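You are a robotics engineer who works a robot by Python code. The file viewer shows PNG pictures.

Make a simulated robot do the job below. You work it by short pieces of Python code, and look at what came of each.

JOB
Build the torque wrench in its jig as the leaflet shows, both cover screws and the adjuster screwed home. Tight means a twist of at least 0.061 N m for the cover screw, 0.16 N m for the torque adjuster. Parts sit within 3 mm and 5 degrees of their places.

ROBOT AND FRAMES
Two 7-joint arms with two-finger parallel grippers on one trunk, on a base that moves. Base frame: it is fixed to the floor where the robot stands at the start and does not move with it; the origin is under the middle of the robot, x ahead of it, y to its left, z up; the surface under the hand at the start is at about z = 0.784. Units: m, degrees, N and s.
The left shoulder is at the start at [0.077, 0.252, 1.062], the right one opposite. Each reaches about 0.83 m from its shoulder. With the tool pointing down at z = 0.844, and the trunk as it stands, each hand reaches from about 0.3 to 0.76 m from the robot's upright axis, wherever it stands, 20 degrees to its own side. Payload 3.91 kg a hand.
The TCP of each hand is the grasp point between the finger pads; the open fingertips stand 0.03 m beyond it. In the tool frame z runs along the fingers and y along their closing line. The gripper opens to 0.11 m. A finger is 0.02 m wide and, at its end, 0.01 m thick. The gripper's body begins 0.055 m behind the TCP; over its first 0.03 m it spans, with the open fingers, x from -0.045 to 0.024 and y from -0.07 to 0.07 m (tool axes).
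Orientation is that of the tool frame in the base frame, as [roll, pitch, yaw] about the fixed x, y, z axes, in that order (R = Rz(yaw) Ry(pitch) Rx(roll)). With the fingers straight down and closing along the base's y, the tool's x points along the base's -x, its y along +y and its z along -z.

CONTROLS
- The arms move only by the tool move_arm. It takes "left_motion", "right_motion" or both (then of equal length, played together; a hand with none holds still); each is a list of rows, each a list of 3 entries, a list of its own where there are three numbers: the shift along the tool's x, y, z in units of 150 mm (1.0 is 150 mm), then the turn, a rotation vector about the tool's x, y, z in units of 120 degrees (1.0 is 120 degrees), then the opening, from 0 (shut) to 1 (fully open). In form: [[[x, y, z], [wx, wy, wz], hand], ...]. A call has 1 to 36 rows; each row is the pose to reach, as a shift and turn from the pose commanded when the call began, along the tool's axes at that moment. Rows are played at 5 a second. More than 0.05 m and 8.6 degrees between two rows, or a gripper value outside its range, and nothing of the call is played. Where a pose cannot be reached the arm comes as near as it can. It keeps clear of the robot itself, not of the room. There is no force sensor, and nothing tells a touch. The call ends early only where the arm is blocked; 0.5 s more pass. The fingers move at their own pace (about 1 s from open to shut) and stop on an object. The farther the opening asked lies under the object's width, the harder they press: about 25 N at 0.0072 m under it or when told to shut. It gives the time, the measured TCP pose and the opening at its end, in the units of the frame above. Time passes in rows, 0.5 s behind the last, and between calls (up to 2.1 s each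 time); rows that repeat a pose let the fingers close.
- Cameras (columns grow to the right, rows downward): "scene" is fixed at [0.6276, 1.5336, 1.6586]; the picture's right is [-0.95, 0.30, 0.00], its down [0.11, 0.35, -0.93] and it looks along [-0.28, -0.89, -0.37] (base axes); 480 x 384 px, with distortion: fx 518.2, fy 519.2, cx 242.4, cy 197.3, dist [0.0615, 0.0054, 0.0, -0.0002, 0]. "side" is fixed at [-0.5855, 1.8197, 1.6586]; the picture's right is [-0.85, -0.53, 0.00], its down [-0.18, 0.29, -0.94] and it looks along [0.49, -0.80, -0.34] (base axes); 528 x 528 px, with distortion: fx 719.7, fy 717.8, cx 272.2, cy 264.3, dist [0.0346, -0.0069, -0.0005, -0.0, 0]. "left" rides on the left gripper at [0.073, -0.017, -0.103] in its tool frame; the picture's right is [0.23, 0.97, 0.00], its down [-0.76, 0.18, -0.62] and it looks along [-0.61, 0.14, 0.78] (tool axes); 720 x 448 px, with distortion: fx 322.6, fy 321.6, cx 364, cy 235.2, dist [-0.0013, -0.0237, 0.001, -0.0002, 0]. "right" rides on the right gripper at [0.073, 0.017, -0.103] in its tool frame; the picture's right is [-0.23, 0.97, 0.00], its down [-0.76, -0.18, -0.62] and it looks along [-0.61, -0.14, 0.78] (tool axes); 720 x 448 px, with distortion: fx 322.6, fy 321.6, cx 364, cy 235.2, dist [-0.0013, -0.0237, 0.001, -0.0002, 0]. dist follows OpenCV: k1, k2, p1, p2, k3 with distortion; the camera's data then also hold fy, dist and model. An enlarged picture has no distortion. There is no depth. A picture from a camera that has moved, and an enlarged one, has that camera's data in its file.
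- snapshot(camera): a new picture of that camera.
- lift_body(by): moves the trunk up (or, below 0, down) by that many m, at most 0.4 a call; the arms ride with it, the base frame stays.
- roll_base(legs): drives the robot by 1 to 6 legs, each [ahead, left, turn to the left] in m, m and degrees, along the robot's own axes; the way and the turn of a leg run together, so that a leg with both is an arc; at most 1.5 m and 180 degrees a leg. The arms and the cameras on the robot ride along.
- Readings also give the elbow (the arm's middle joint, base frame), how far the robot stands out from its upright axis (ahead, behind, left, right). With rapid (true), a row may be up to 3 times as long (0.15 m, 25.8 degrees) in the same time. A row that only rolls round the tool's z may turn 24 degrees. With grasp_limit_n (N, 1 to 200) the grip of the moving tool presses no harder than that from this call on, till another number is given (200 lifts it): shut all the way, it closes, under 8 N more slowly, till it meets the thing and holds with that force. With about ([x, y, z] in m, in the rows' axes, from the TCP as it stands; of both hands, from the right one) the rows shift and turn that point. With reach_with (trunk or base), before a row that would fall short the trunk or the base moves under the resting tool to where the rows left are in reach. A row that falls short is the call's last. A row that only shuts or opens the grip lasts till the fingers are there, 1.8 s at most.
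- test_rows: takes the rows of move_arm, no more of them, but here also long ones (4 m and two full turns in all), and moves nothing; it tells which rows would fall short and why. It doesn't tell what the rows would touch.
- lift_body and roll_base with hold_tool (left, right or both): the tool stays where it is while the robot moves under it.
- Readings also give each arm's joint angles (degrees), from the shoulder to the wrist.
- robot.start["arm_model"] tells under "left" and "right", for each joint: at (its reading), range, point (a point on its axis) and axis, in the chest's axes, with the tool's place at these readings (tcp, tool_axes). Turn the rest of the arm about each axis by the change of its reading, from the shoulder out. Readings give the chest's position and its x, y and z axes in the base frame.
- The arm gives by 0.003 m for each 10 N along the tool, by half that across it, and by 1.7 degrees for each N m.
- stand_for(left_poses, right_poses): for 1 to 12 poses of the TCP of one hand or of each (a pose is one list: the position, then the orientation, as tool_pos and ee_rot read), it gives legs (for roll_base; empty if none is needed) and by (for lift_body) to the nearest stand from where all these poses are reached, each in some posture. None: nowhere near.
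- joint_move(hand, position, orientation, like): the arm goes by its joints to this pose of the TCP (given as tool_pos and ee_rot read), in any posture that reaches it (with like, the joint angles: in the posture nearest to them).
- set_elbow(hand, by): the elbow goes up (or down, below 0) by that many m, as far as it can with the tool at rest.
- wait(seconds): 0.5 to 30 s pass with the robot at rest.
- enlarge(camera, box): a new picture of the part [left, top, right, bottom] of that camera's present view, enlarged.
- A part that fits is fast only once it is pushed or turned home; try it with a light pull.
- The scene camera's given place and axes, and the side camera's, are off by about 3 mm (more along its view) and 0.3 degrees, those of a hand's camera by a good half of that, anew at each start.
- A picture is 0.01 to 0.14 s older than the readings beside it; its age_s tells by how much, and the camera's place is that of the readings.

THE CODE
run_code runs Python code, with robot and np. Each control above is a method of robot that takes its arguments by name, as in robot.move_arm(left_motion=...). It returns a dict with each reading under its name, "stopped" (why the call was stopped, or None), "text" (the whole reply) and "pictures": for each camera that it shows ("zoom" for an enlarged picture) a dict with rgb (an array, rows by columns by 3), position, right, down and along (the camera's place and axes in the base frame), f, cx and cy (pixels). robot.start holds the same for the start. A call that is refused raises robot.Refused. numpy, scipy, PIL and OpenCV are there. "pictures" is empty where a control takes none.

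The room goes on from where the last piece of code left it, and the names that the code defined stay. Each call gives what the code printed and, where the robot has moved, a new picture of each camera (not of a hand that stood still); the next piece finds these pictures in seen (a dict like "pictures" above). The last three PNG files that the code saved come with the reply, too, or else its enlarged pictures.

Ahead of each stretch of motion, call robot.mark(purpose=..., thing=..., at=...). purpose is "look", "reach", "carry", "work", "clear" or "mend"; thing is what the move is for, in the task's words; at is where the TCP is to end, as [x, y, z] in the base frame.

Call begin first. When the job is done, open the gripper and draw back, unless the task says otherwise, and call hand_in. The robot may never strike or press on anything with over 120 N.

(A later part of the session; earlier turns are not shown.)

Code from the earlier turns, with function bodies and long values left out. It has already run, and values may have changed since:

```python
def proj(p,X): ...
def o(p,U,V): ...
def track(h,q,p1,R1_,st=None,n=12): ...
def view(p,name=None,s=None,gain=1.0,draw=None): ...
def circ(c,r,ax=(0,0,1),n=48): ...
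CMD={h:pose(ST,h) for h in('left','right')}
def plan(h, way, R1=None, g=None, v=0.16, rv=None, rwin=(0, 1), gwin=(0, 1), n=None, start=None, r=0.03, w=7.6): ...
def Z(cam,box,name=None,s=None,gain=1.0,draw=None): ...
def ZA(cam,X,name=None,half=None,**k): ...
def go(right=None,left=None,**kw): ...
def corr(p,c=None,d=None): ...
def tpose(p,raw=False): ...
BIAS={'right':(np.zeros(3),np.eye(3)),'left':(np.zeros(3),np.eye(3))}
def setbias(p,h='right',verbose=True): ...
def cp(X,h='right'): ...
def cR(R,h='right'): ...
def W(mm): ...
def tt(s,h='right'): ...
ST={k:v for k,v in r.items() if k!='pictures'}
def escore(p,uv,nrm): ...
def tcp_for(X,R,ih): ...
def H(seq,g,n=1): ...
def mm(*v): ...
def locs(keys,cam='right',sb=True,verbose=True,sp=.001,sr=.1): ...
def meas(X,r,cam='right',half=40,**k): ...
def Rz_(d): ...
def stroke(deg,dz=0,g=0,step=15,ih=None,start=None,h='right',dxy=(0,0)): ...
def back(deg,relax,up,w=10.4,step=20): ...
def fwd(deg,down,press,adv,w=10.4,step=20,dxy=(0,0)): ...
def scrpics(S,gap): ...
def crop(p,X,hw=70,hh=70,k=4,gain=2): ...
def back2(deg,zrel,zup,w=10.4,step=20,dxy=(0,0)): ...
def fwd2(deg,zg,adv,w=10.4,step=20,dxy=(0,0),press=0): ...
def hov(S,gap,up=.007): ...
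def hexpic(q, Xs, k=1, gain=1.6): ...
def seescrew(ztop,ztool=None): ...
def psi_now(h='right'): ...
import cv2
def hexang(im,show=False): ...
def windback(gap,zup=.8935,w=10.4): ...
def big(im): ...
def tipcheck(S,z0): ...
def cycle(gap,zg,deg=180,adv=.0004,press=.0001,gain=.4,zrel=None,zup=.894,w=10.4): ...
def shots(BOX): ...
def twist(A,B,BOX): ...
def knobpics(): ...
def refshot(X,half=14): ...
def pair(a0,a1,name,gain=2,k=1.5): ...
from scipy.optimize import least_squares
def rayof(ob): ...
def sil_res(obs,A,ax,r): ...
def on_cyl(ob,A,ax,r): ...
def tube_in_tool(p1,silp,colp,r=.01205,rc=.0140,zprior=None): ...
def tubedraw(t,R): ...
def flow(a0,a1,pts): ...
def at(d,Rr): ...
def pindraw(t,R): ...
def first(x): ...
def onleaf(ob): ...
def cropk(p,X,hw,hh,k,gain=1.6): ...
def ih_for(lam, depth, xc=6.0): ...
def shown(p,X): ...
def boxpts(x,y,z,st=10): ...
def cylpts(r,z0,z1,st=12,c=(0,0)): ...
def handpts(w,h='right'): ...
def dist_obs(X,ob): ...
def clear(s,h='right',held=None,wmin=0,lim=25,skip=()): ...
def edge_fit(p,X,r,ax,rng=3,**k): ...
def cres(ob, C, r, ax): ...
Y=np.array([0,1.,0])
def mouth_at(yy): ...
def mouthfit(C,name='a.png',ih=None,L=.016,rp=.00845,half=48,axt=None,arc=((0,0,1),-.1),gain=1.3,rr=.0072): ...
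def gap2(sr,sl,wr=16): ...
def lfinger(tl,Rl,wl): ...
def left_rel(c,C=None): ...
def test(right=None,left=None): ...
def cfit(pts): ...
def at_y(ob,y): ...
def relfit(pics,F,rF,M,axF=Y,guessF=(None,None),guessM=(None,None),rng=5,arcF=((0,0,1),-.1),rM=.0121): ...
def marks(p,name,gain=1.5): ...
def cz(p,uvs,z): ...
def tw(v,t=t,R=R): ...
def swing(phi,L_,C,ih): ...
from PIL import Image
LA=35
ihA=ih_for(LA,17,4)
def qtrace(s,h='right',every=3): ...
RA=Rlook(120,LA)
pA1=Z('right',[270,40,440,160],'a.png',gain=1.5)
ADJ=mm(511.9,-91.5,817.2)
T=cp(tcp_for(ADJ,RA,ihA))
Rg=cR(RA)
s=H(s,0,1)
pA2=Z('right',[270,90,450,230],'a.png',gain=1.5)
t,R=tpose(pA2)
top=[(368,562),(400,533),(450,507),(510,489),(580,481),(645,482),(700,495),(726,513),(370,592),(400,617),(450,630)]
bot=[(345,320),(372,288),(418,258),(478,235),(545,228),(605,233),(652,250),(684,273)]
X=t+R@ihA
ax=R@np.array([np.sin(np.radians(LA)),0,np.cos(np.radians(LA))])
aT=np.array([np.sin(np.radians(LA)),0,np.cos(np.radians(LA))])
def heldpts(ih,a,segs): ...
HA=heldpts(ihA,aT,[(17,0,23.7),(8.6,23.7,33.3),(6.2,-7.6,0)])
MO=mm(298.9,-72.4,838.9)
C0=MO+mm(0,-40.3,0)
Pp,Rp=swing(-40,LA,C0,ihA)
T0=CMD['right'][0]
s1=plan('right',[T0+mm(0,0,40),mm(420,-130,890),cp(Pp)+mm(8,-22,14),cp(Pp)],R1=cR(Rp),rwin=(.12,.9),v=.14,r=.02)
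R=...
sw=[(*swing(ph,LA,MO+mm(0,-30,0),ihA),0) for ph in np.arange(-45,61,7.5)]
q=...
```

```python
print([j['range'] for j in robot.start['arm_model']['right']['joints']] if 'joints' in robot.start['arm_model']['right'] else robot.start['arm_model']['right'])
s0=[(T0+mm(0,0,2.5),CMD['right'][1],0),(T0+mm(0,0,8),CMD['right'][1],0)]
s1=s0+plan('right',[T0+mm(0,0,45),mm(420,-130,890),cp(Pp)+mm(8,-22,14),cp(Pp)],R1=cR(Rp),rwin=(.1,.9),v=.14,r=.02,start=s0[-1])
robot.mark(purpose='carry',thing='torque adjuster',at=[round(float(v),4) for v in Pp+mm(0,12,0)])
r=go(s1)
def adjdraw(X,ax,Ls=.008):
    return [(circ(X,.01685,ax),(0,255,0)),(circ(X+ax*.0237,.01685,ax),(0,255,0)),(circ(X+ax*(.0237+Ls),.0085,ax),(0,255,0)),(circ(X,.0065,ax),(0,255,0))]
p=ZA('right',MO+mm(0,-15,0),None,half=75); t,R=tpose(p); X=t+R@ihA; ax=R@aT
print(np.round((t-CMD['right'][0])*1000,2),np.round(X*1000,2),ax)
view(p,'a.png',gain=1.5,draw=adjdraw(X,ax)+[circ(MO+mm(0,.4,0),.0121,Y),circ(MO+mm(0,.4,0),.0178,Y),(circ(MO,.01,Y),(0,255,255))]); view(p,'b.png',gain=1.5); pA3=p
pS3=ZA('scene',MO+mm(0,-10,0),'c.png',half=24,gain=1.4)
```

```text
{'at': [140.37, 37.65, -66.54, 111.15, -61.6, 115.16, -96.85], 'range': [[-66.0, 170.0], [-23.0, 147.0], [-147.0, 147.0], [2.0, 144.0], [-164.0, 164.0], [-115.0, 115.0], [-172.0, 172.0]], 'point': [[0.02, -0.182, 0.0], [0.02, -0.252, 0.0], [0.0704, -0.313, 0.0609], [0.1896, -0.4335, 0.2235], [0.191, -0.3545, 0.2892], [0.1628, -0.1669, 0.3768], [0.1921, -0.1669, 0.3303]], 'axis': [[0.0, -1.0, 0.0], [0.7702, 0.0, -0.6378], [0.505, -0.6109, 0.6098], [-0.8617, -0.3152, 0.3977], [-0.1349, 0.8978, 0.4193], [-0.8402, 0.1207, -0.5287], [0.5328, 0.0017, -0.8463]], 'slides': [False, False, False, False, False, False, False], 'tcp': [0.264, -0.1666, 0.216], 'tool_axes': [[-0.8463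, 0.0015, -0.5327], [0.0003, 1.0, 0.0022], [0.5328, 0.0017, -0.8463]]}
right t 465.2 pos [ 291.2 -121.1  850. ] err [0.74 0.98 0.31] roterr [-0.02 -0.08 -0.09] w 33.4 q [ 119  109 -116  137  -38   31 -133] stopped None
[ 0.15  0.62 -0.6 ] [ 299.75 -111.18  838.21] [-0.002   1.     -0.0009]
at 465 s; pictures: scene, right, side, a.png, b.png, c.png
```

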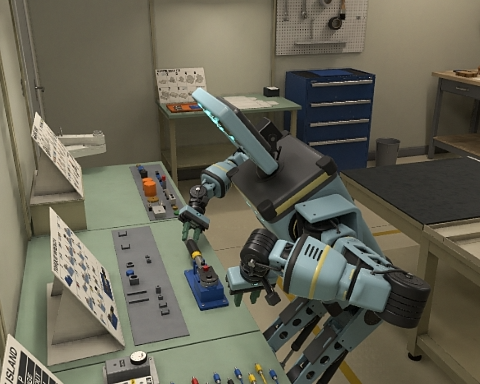

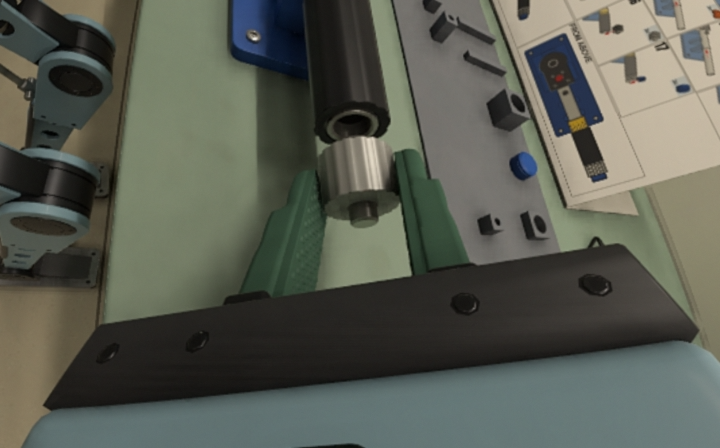

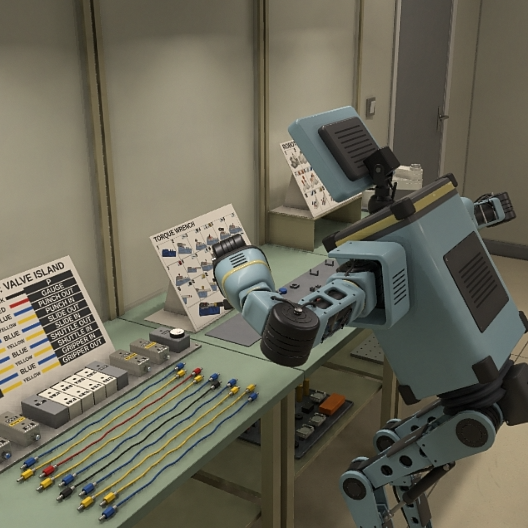

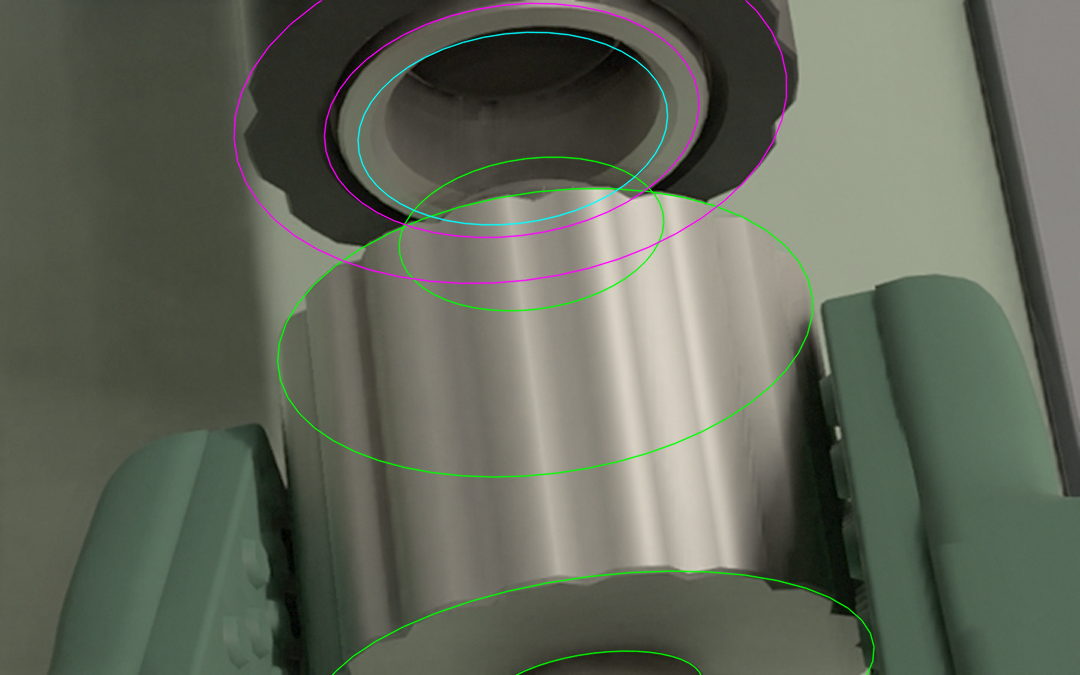

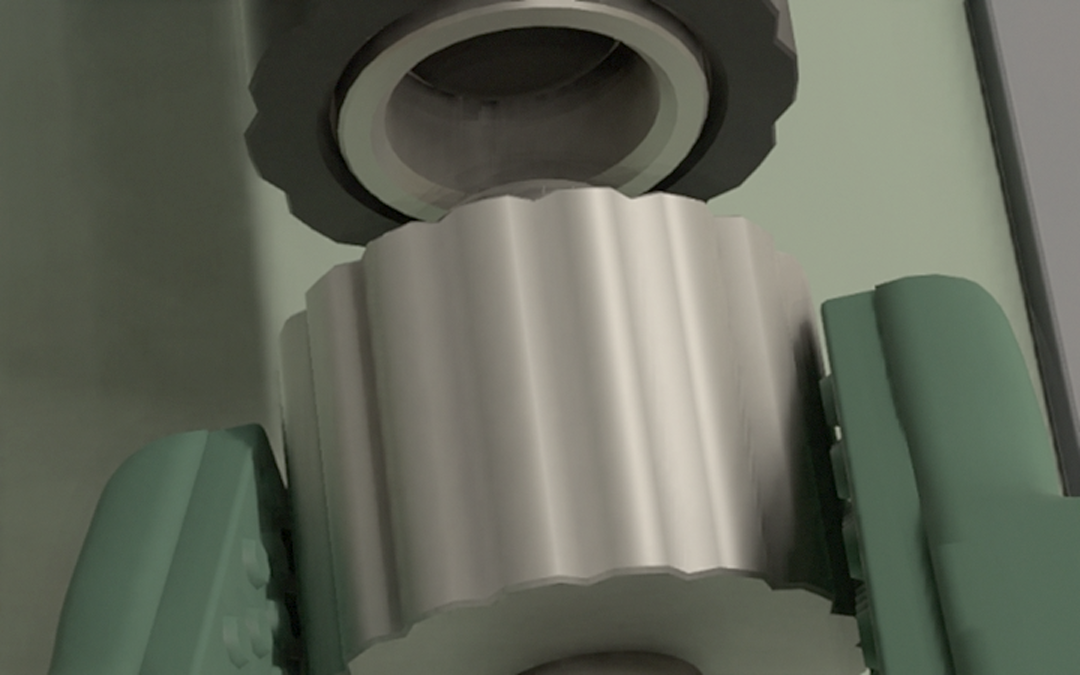

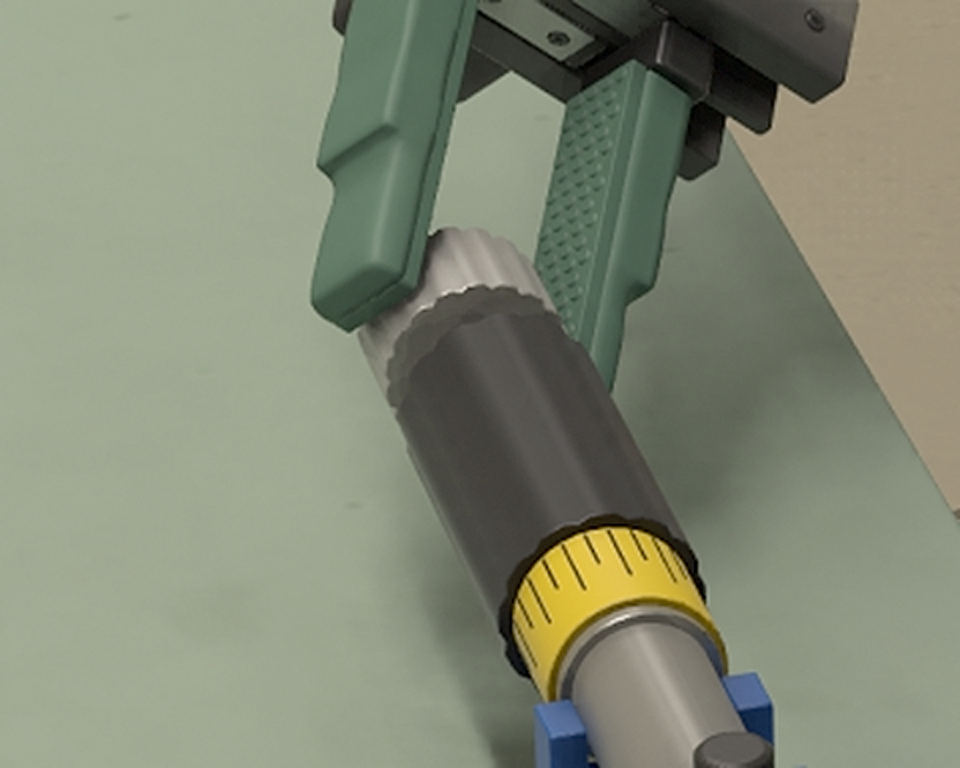

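```python
p=ZA('right',MO+mm(0,-6,0),None,half=55); pA4=p
t,R=tpose(p); X=t+R@ihA; ax=R@aT
def mfit(p,C,rs=((.0121,.0004),(.01,0),(.0089,.0011)),arc=((0,0,1),-.4),rng=25):
    q=corr(p); S=[]
    for r_,dy in rs:
        pts=circ(C+[0,dy,0],r_,Y,72)[:-1]; k=((pts-C)/r_)@np.array(arc[0],float)>arc[1]
        uv=proj(q,pts); tg=np.roll(uv,-1,0)-np.roll(uv,1,0); n=np.c_[tg[:,1],-tg[:,0]]; n/=np.linalg.norm(n,axis=1)[:,None]; S.append((uv[k],n[k]))
    uv=np.vstack([a for a,_ in S]); n=np.vstack([b for _,b in S]); d0=np.zeros(2)
    for R_,st_ in ((rng,1.),(1.,.125)):
        g=np.arange(-R_,R_+.01,st_);D=np.stack(np.meshgrid(g,g),-1).reshape(-1,2)+d0
        sc=escore(p,uv[None]+D[:,None],n[None]);d0=D[sc.argmax()]
    return (p,*(proj(q,C)+d0)),sc.max()
up=np.array([np.sin(np.radians(-40)),0,np.cos(np.radians(-40))])
ob,sc=mfit(p,MO,arc=(up,-.4)); oo,dd=rayof(ob)
for y in (-.0734,-.0724,-.0714,-.0704): print(y,np.round((oo+dd*(y-oo[1])/dd[1])*1000,2),'axis there',np.round((X+ax*(y-X[1])/ax[1])*1000,2))
Cm=oo+dd*(MO[1]+.001-oo[1])/dd[1]
view(p,'a.png',gain=1.6,draw=adjdraw(X,ax,.0064)+[circ(Cm+mm(0,.4,0),.0121,Y),circ(Cm+mm(0,.4,0),.0178,Y),(circ(Cm,.01,Y),(0,255,255))])
pS3=ZA('scene',MO+mm(0,-5,5),None,half=16)
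Xr=np.array(ST['right_tool_pos'])+R@ihA
view(pS3,'b.png',gain=1.5,draw=adjdraw(Xr,ax,.0064)[:2]+[circ(MO+mm(0,.4,0),.0178,Y)]); view(pS3,'c.png',gain=1.5); print(np.round(Xr*1000,2))
```

```text
-0.0734 [298.7  -73.4  840.81] axis there [299.67 -73.4  838.18]
-0.0724 [299.45 -72.4  839.61] axis there [299.67 -72.4  838.18]
-0.0714 [300.2  -71.4  838.42] axis there [299.66 -71.4  838.18]
-0.0704 [300.95 -70.4  837.22] axis there [299.66 -70.4  838.18]
[ 300.34 -110.81  839.12]
at 465 s; pictures: a.png, b.png, c.png
```

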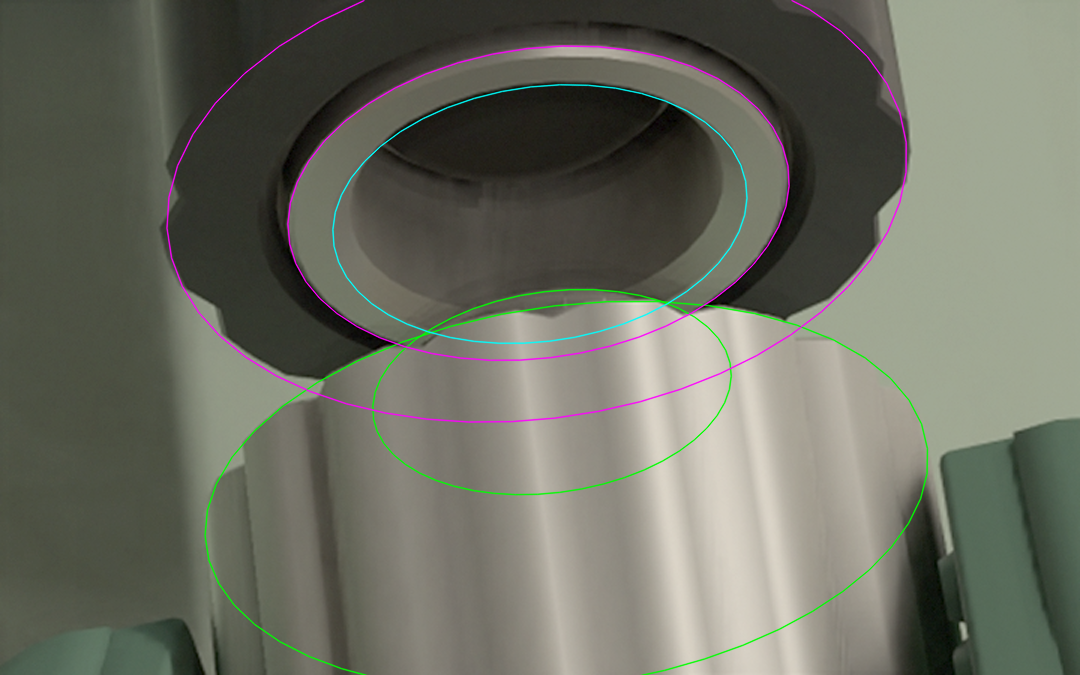

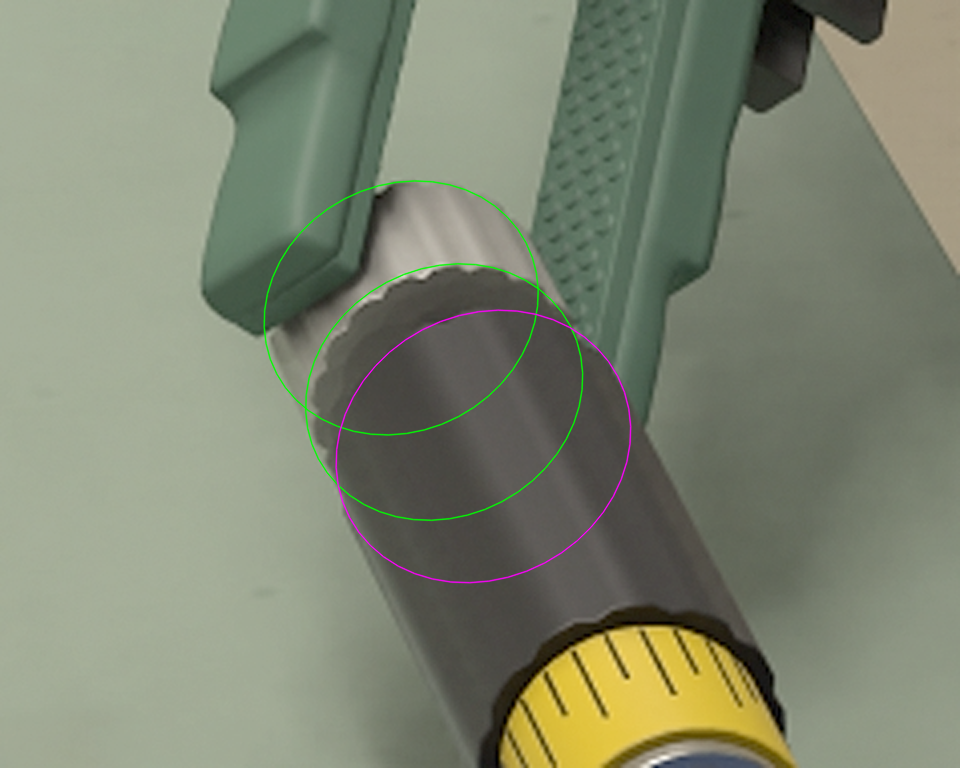

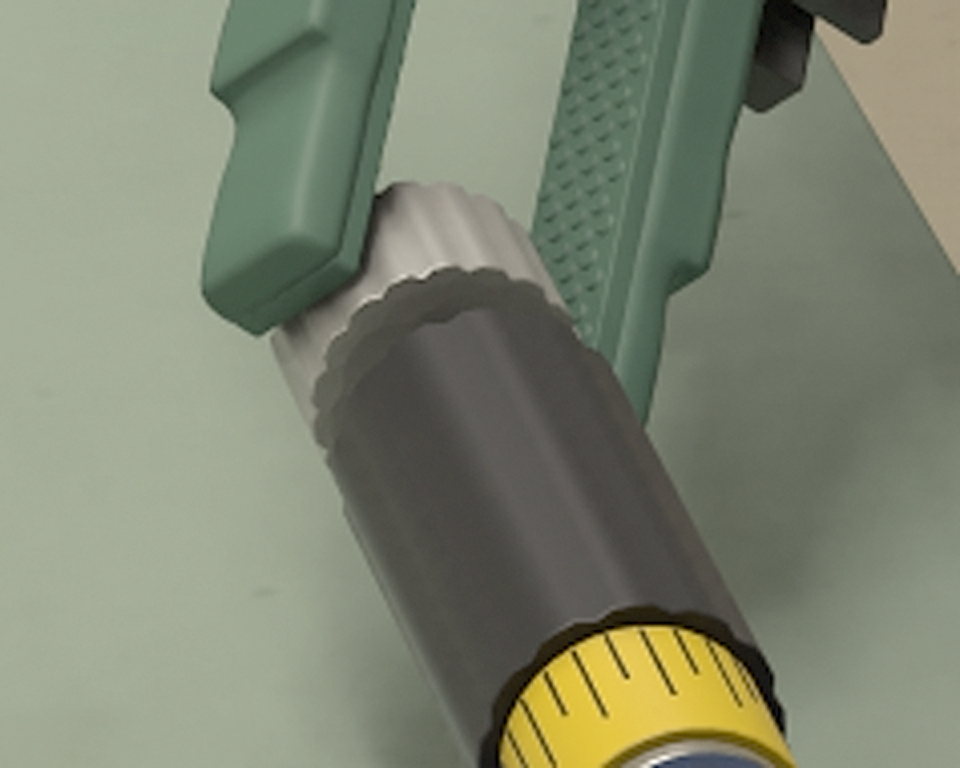

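```python
qS=corr(pS3); qH=corr(pA4)
Fs=Xr+ax*.0237; Fh=X+ax*.0237
# silhouette / crest points as shown in the scene picture
adjF=[(318,437),(315,400),(327,362),(345,327),(372,298),(415,274),(455,266),(497,272),(530,286),(555,309)]
slv=[(328,462),(336,425),(356,380),(388,345),(420,321),(468,308),(520,309),(560,322),(596,352)]
def rimfit(p,uvs,C,r):
    obs=[o(p,*uv) for uv in uvs]
    def res(d):
        Cc=C+np.array([d[0],0,d[1]])/1000; out=[]
        for ob_ in obs:
            oo_,dd_=rayof(ob_); P=oo_+dd_*(Cc[1]-oo_[1])/dd_[1]; out.append((np.linalg.norm(P-Cc)-r)*1000)
        return out
    s=least_squares(res,[0,0]); return C+np.array([s.x[0],0,s.x[1]])/1000,np.round(s.fun,2)
A_,e=rimfit(pS3,adjF,Fs,.01685); print(np.round(A_*1000,2),e)
S_,e=rimfit(pS3,slv,MO+mm(0,.4,0),.0178); print(np.round(S_*1000,2),e)
uvS=proj(qS,S_-mm(0,.4,0)); uvH=np.array(ob[1:])
f=lambda d: np.r_[(proj(qS,A_+d/1000)-uvS)*np.linalg.norm(A_-qS['position'])/qS['f']*1000,2*(proj(qH,Fh+d/1000)-uvH)*np.linalg.norm(Fh-qH['position'])/qH['f']*1000]
s_=least_squares(f,[0,15,0]); print('mouth - body front',np.round(s_.x,2),np.round(s_.fun,2))
```

```text
[299.39 -87.11 838.32] [-0.26 -0.21 -0.47 -0.09  0.25  0.42  0.35 -0.09 -0.3  -0.69]
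[299.62 -72.   839.45] [ 0.17 -0.26 -0.15 -0.09  0.34  0.06 -0.06 -0.01 -0.14]
mouth - body front [-0.02 15.23  1.23] [0.36 0.11 0.18 0.05]
at 465 s; pictures: none, as the robot has not moved
```

```python
P0,R0=CMD['right']
s=[(P0+mm(.1,3,.7),R0,0),(P0+mm(.1,6.5,1),R0,0),(P0+mm(.1,8.5,1),R0,0),(P0+mm(.1,10,1),R0,0),(P0+mm(.1,11.3,1),R0,0),(P0+mm(.1,12.3,1),R0,0)]
r=go(s)
def gapshot(name='a.png',phi=-40,half=60,gain=1.5,draw=True):
    p=ZA('right',MO+mm(0,-4,0)+.008*np.array([np.sin(np.radians(phi)),0,np.cos(np.radians(phi))]),None,half=half)
    t,R=tpose(p); X=t+R@ihA; ax=R@aT; F=X+ax*.0237
    dr=[(circ(F,.01685,ax),(0,255,0)),(circ(X,.01685,ax),(0,255,0))]
    view(p,name,gain=gain,draw=dr if draw else None); return p,F,ax
p,F,ax=gapshot(); view(p,'b.png',gain=1.6); pA5=p
print(np.round(F*1000,2))
pS4=ZA('scene',MO+mm(0,25,5),'c.png',half=24,gain=1.5)
```

```text
right t 466.6 pos [ 291.3 -110.3  849.8] err [ 0.74 -0.52 -0.89] roterr [ 0.03 -0.13 -0.15] w 33.4 q [ 118  108 -116  139  -40   29 -132] stopped None
[300.2  -76.54 840.52]
at 467 s; pictures: scene, right, side, a.png, b.png, c.png
```

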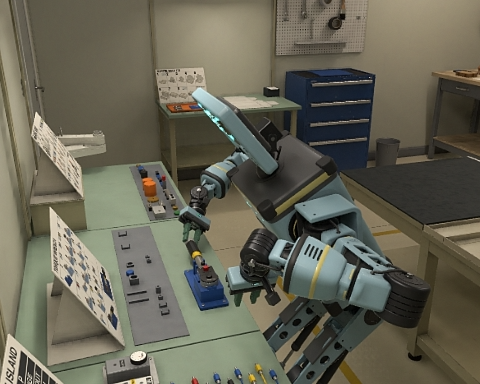

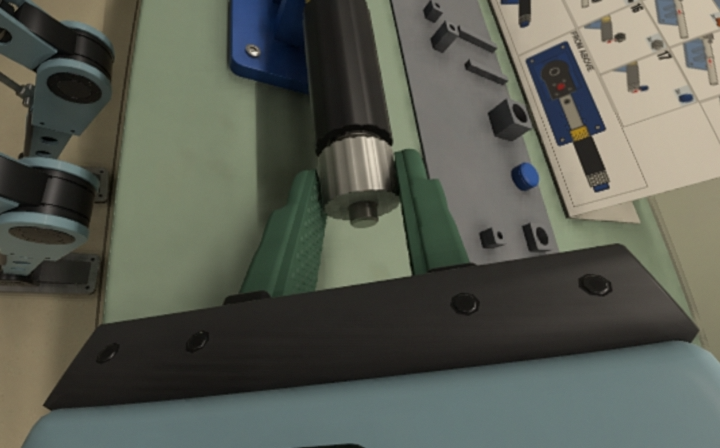

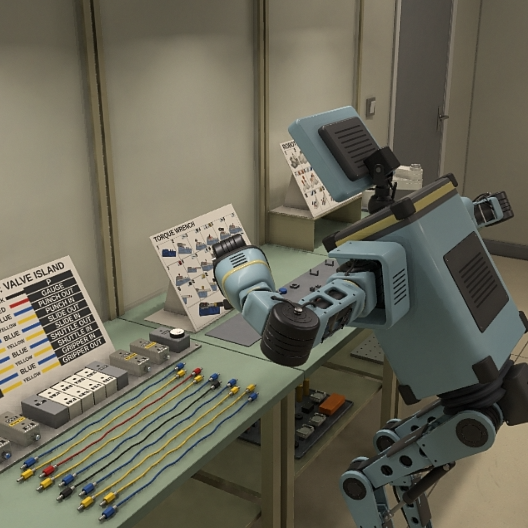

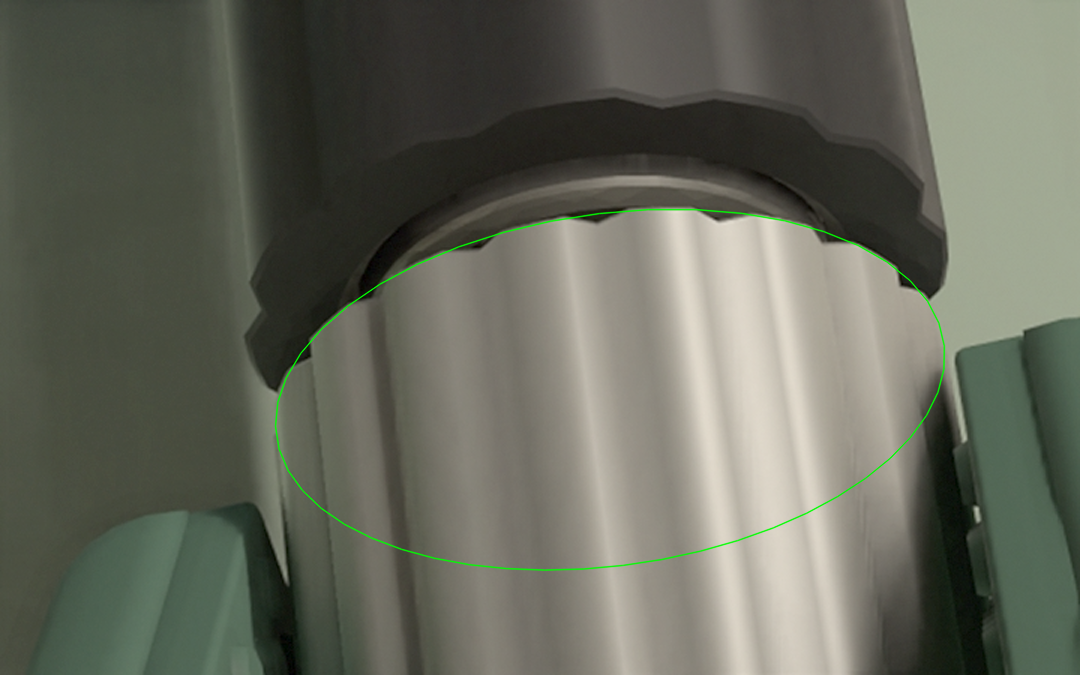

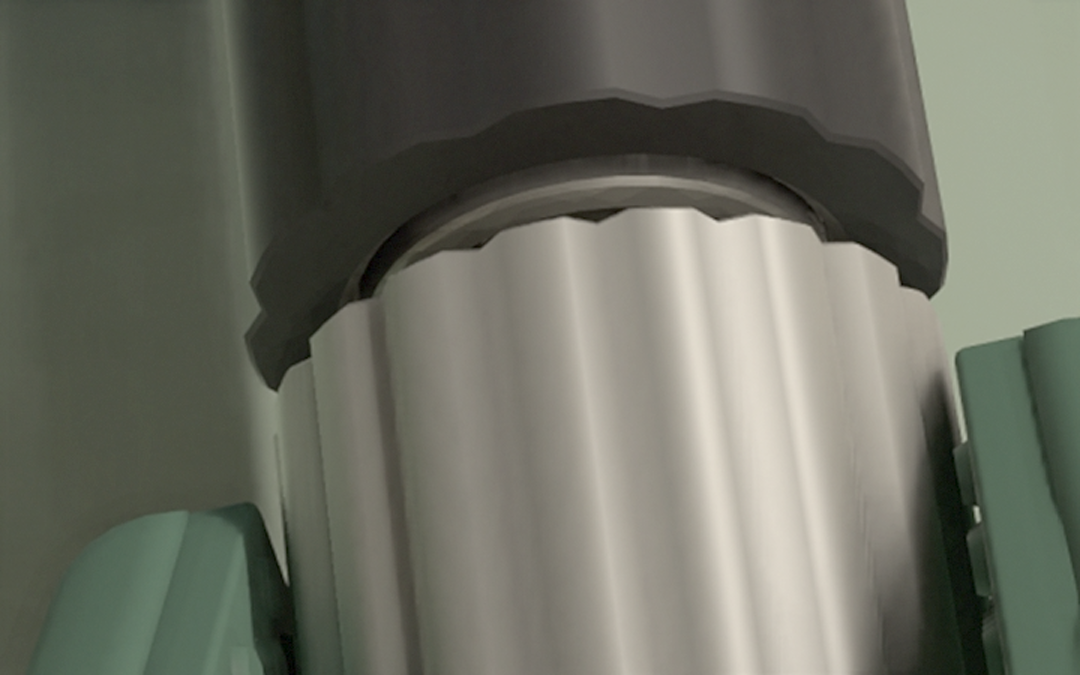

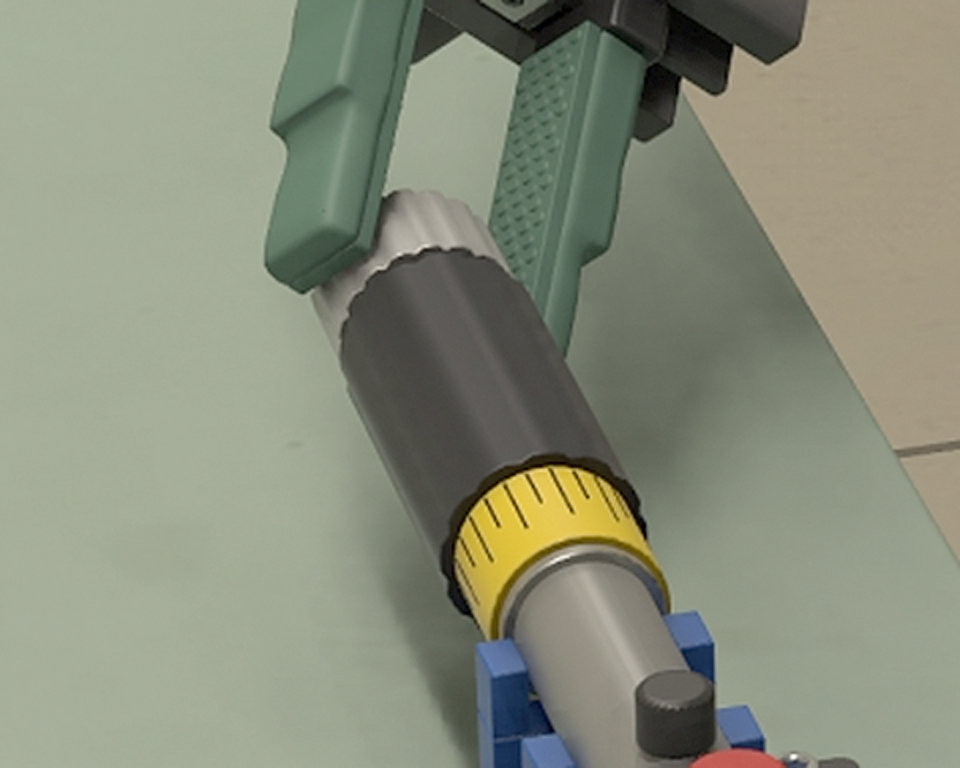

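```python
def gapfit(p,F,ax,r_=.0121,dy=.0004,rng=(-1,9),arc=.6,name=None):
    q=corr(p); up=np.array(q['position'])-F; up-=ax*(up@ax); up/=np.linalg.norm(up); sd=np.cross(ax,up)
    best=(-1e9,)
    th=np.linspace(-np.arccos(arc),np.arccos(arc),31)
    for g in np.arange(*rng,.05):
        for l in np.arange(-2,2.01,.1):
            C=F+ax*(g/1000+dy)+sd*l/1000; pts=C+r_*(np.cos(th)[:,None]*up+np.sin(th)[:,None]*sd)
            uv=proj(q,pts); tg=np.gradient(uv,axis=0); n=np.c_[tg[:,1],-tg[:,0]]; n/=np.linalg.norm(n,axis=1)[:,None]
            s=escore(p,uv[None],n[None])[0]
            if s>best[0]: best=(s,g,l,C)
    if name: view(p,name,gain=1.6,draw=[circ(best[3],r_,ax),(circ(F,.01685,ax),(0,255,0)),(circ(best[3],.0178,ax),(255,255,0))])
    return round(float(best[0]),2),round(best[1],2),round(best[2],2),np.round(sd,2)
print(gapfit(pA5,F,ax,name='a.png',rng=(2,7)))
```

```text
(4.73, np.float64(4.7), np.float64(0.0), array([ 0.85, -0.  ,  0.53]))
at 467 s; pictures: a.png
```

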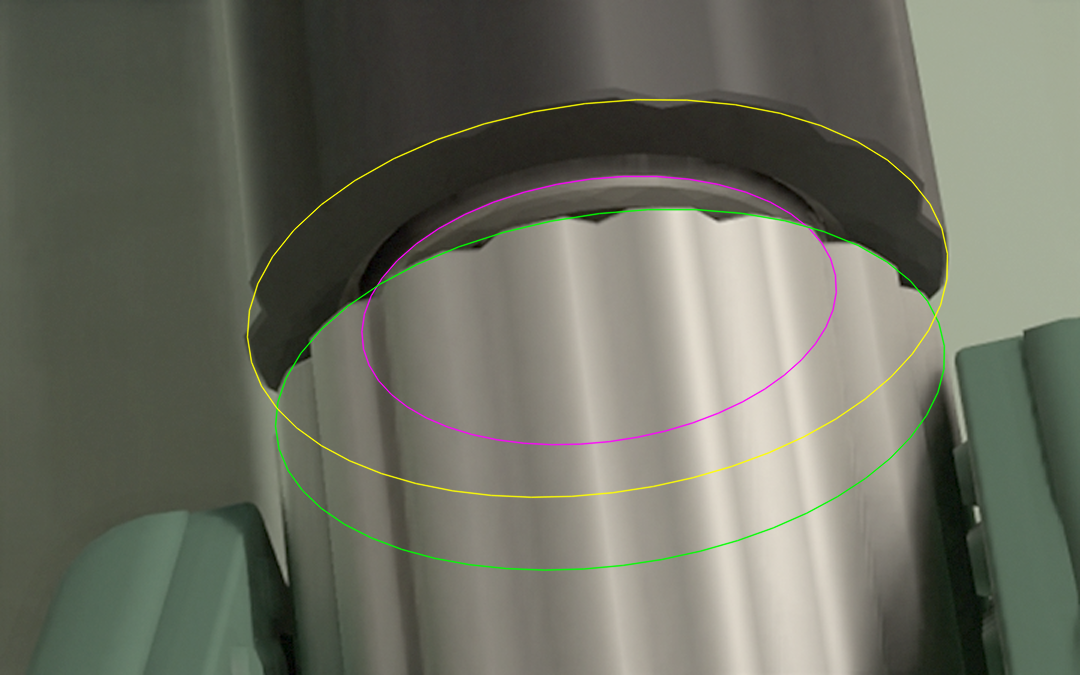

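```python
CA=CMD['right'][0]+CMD['right'][1]@ihA; print(np.round(CA*1000,2))
def stroke(ph0,ph1,C0_,C1_,g,step=8.3,ih=None,L_=None):
    ih=ihA if ih is None else ih; L_=LA if L_ is None else L_
    tot=abs(ph1-ph0); n=int(np.ceil(tot/step))+1
    w=np.ones(n); w[0]=w[-1]=.5; e=np.cumsum(w)/w.sum()
    return [(*swing(ph0+(ph1-ph0)*a,L_,C0_+(C1_-C0_)*a,ih),g) for a in e]
CB=CA+mm(0,1.0,0)
s=stroke(-40,50,CA,CB,0); print(len(s))
robot.mark(purpose='work',thing='torque adjuster',at=[round(float(v),4) for v in s[-1][0]])
r=go(s); CA=CB
p,F,ax=gapshot(phi=50); pA6=p; print(np.round(F*1000,2),gapfit(p,F,ax,rng=(0,7),name='a.png'))
view(p,'b.png',gain=1.6)
pS5=ZA('scene',MO+mm(0,25,5),'c.png',half=24,gain=1.5)
```

```text
[299.7 -99.5 839.8]
12
right t 469.4 pos [ 311.7 -111.7  848.8] err [ 1.11 -2.92 -0.14] roterr [-0.12  0.13  0.17] w 33.4 q [ 109   78 -101  109  -30   78  -53] stopped None
[299.97 -77.66 839.65] (4.64, np.float64(4.5), np.float64(-0.1), array([ 0.53,  0.  , -0.85]))
at 469 s; pictures: scene, right, side, a.png, b.png, c.png
```

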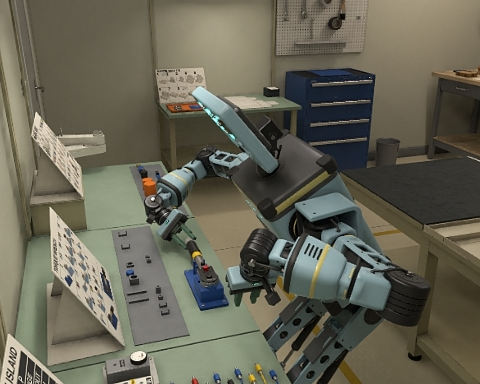

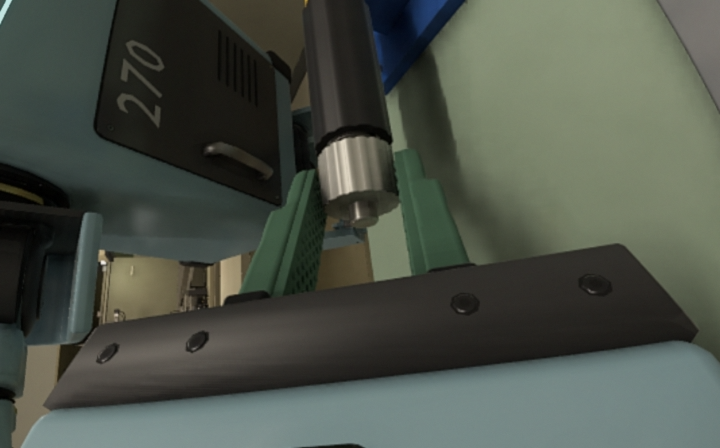

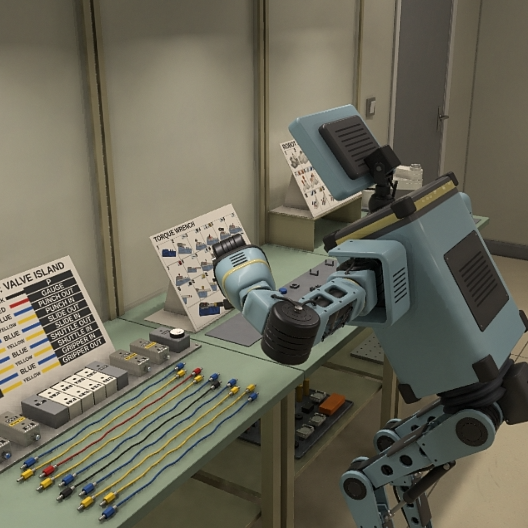

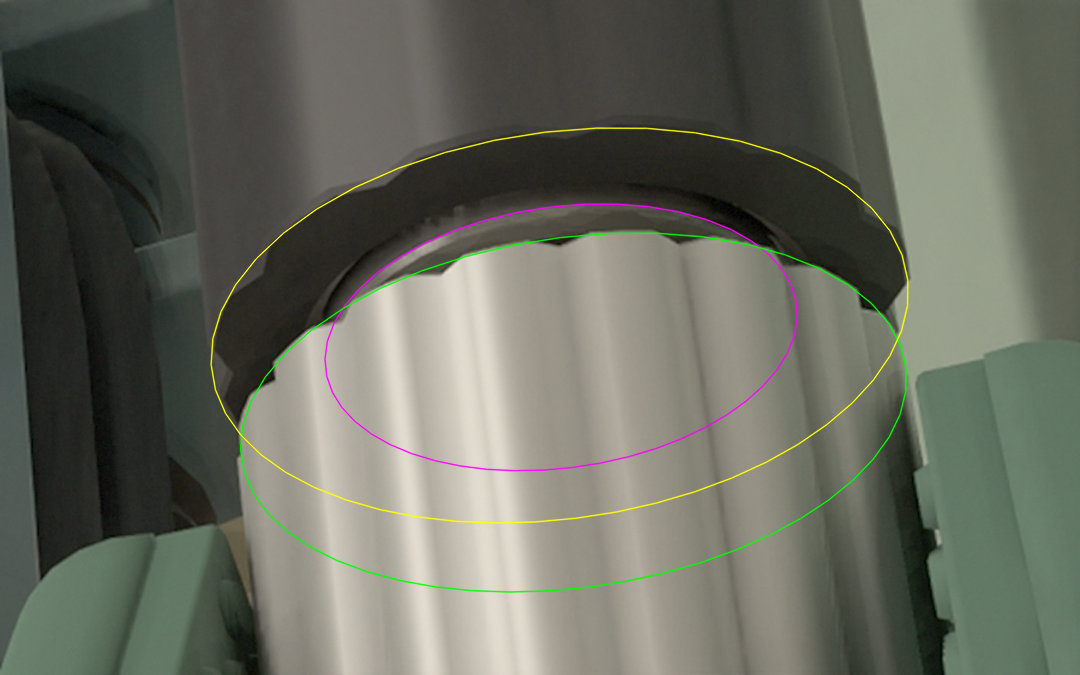

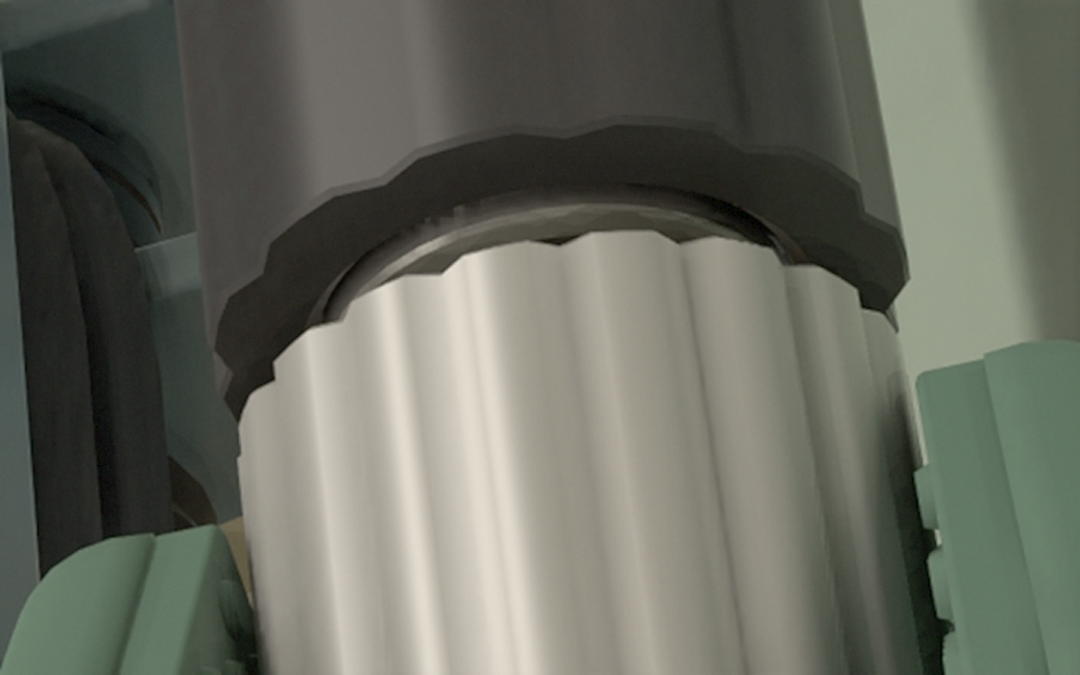

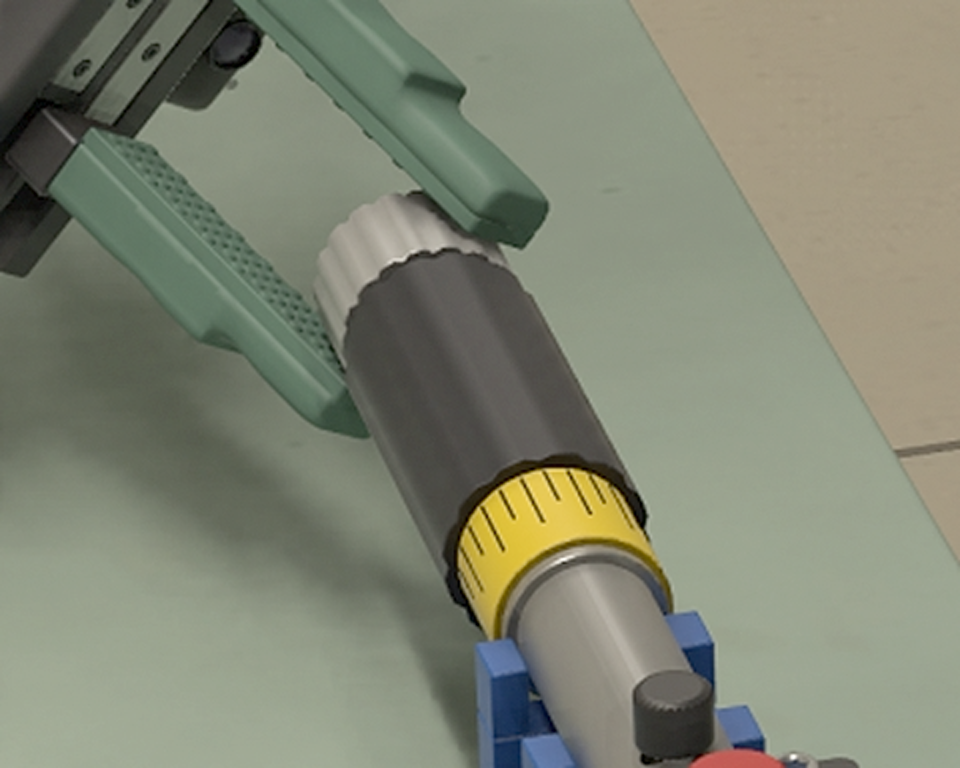

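```python
CB=CA+mm(0,-4.6,0)
s=[(*swing(50,LA,CA+(CB-CA)*a,ihA),0) for a in (.4,.8,1)]
r=go(s); CP_=CB
p,F,ax=gapshot(phi=50); pA7=p; print(np.round(F*1000,2),gapfit(p,F,ax,rng=(0,8),name='a.png'))
pS6=ZA('scene',MO+mm(0,25,5),'c.png',half=24,gain=1.5)
d=np.abs(pS6['rgb'].astype(int)-pS5['rgb']).sum(2); Image.fromarray(np.clip(cv2.resize(d.astype(np.float32),None,fx=2,fy=2)*3,0,255).astype(np.uint8)).save('b.png')
```

```text
right t 470.3 pos [ 311.3 -113.3  849.8] err [0.71 0.08 0.86] roterr [-0.24 -0.12  0.01] w 33.4 q [ 109   78 -100  109  -30   78  -53] stopped None
[298.76 -79.15 840.15] (4.92, np.float64(4.5), np.float64(-0.1), array([ 0.53, -0.  , -0.85]))
at 470 s; pictures: scene, side, a.png, c.png, b.png
```

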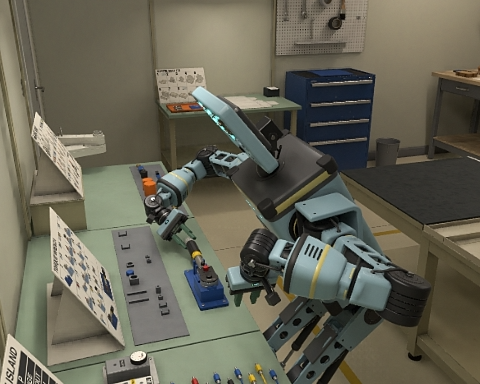

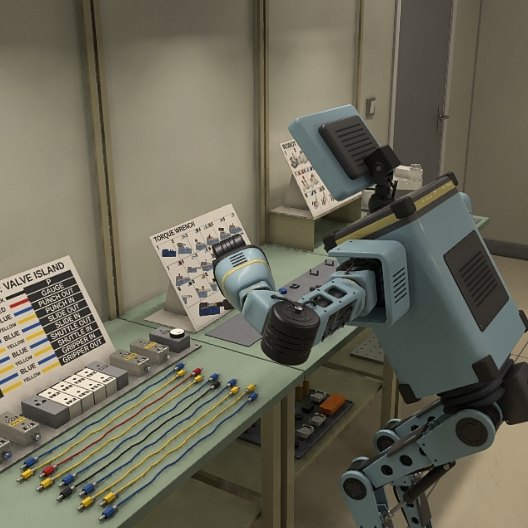

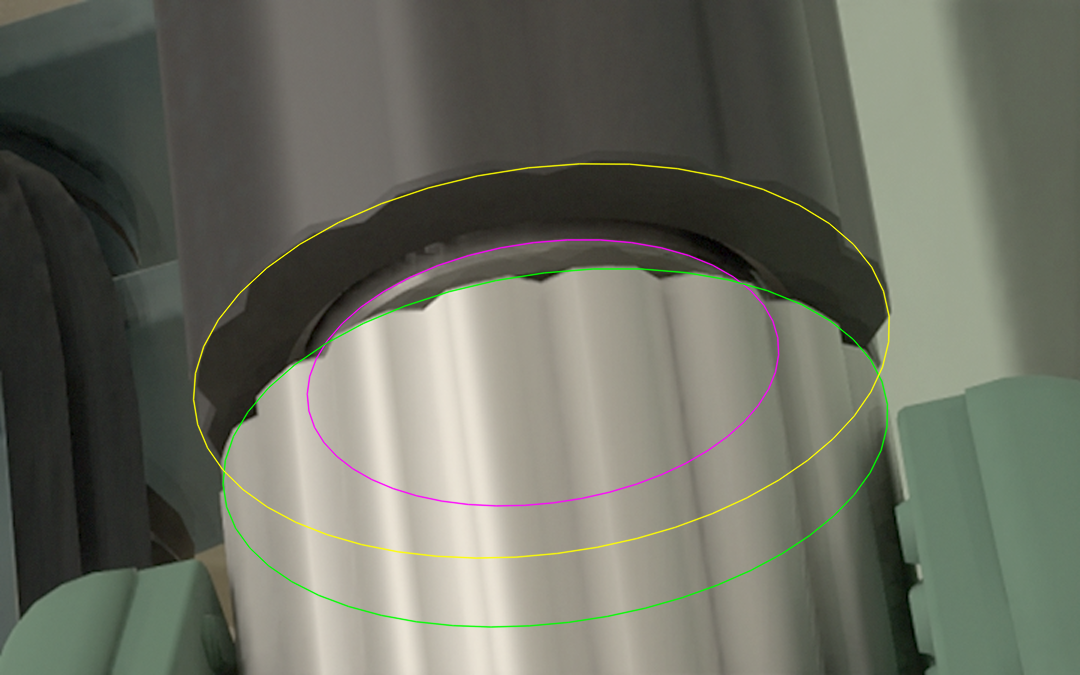

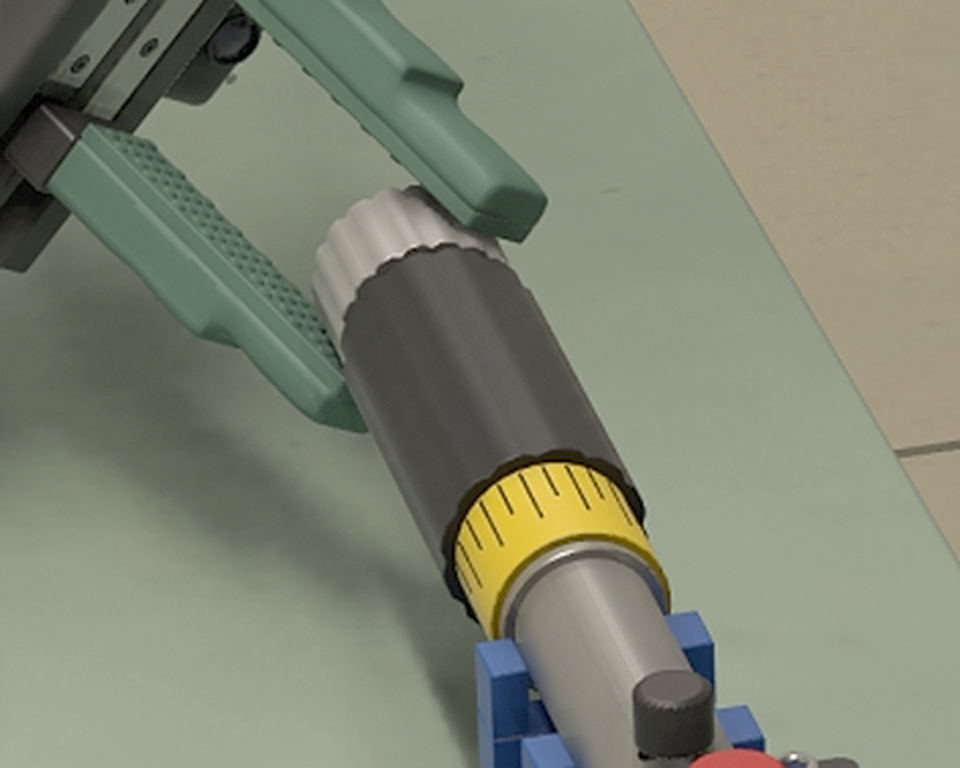

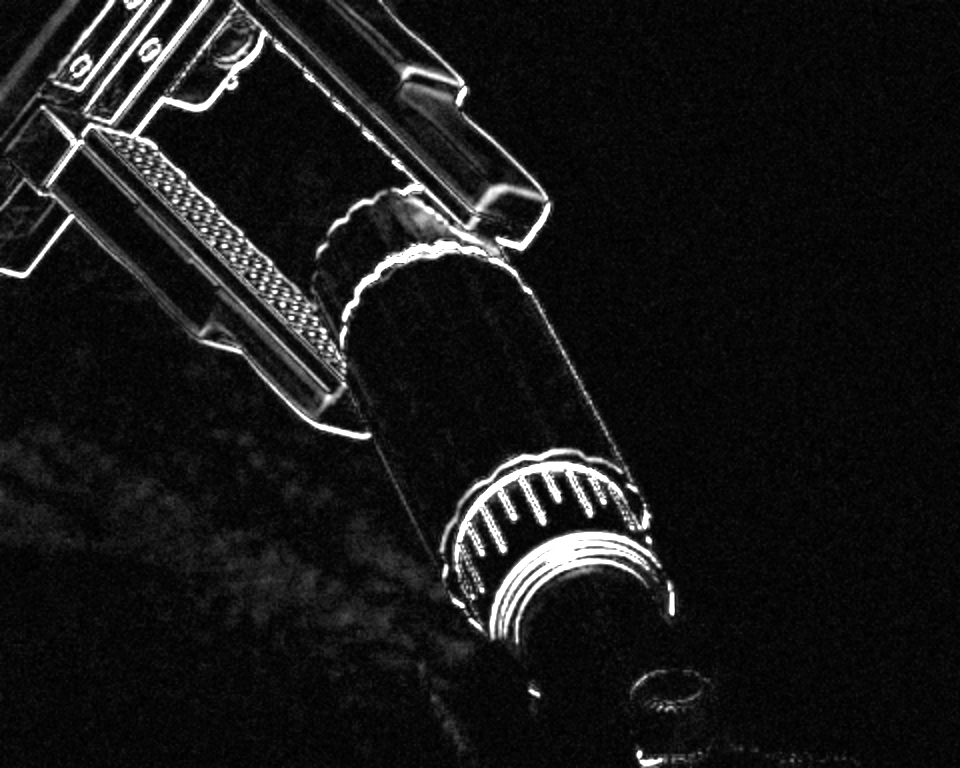

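```python
CB=CP_+mm(0,-2.5,0)
s=[(*swing(50,LA,CP_+(CB-CP_)*a,ihA),0) for a in (.5,1)]
r=go(s); CP_=CB
p,F,ax=gapshot(phi=50); pA8=p; print(np.round(F*1000,2),gapfit(p,F,ax,rng=(0,8),name='a.png'))
pS7=ZA('scene',MO+mm(0,25,5),'c.png',half=24,gain=1.5)
d=np.abs(pS7['rgb'].astype(int)-pS6['rgb']).sum(2); Image.fromarray(np.clip(cv2.resize(d.astype(np.float32),None,fx=2,fy=2)*3,0,255).astype(np.uint8)).save('b.png')
```

```text
right t 470.8 pos [ 309.8 -113.7  848.1] err [-0.79  2.18 -0.84] roterr [-0.3  -0.05  0.01] w 33.4 q [ 109   78 -100  109  -30   78  -53] stopped None
[298.36 -79.82 840.41] (4.8, np.float64(4.5), np.float64(-0.1), array([ 0.53, -0.  , -0.85]))
at 471 s; pictures: scene, side, a.png, c.png, b.png
```

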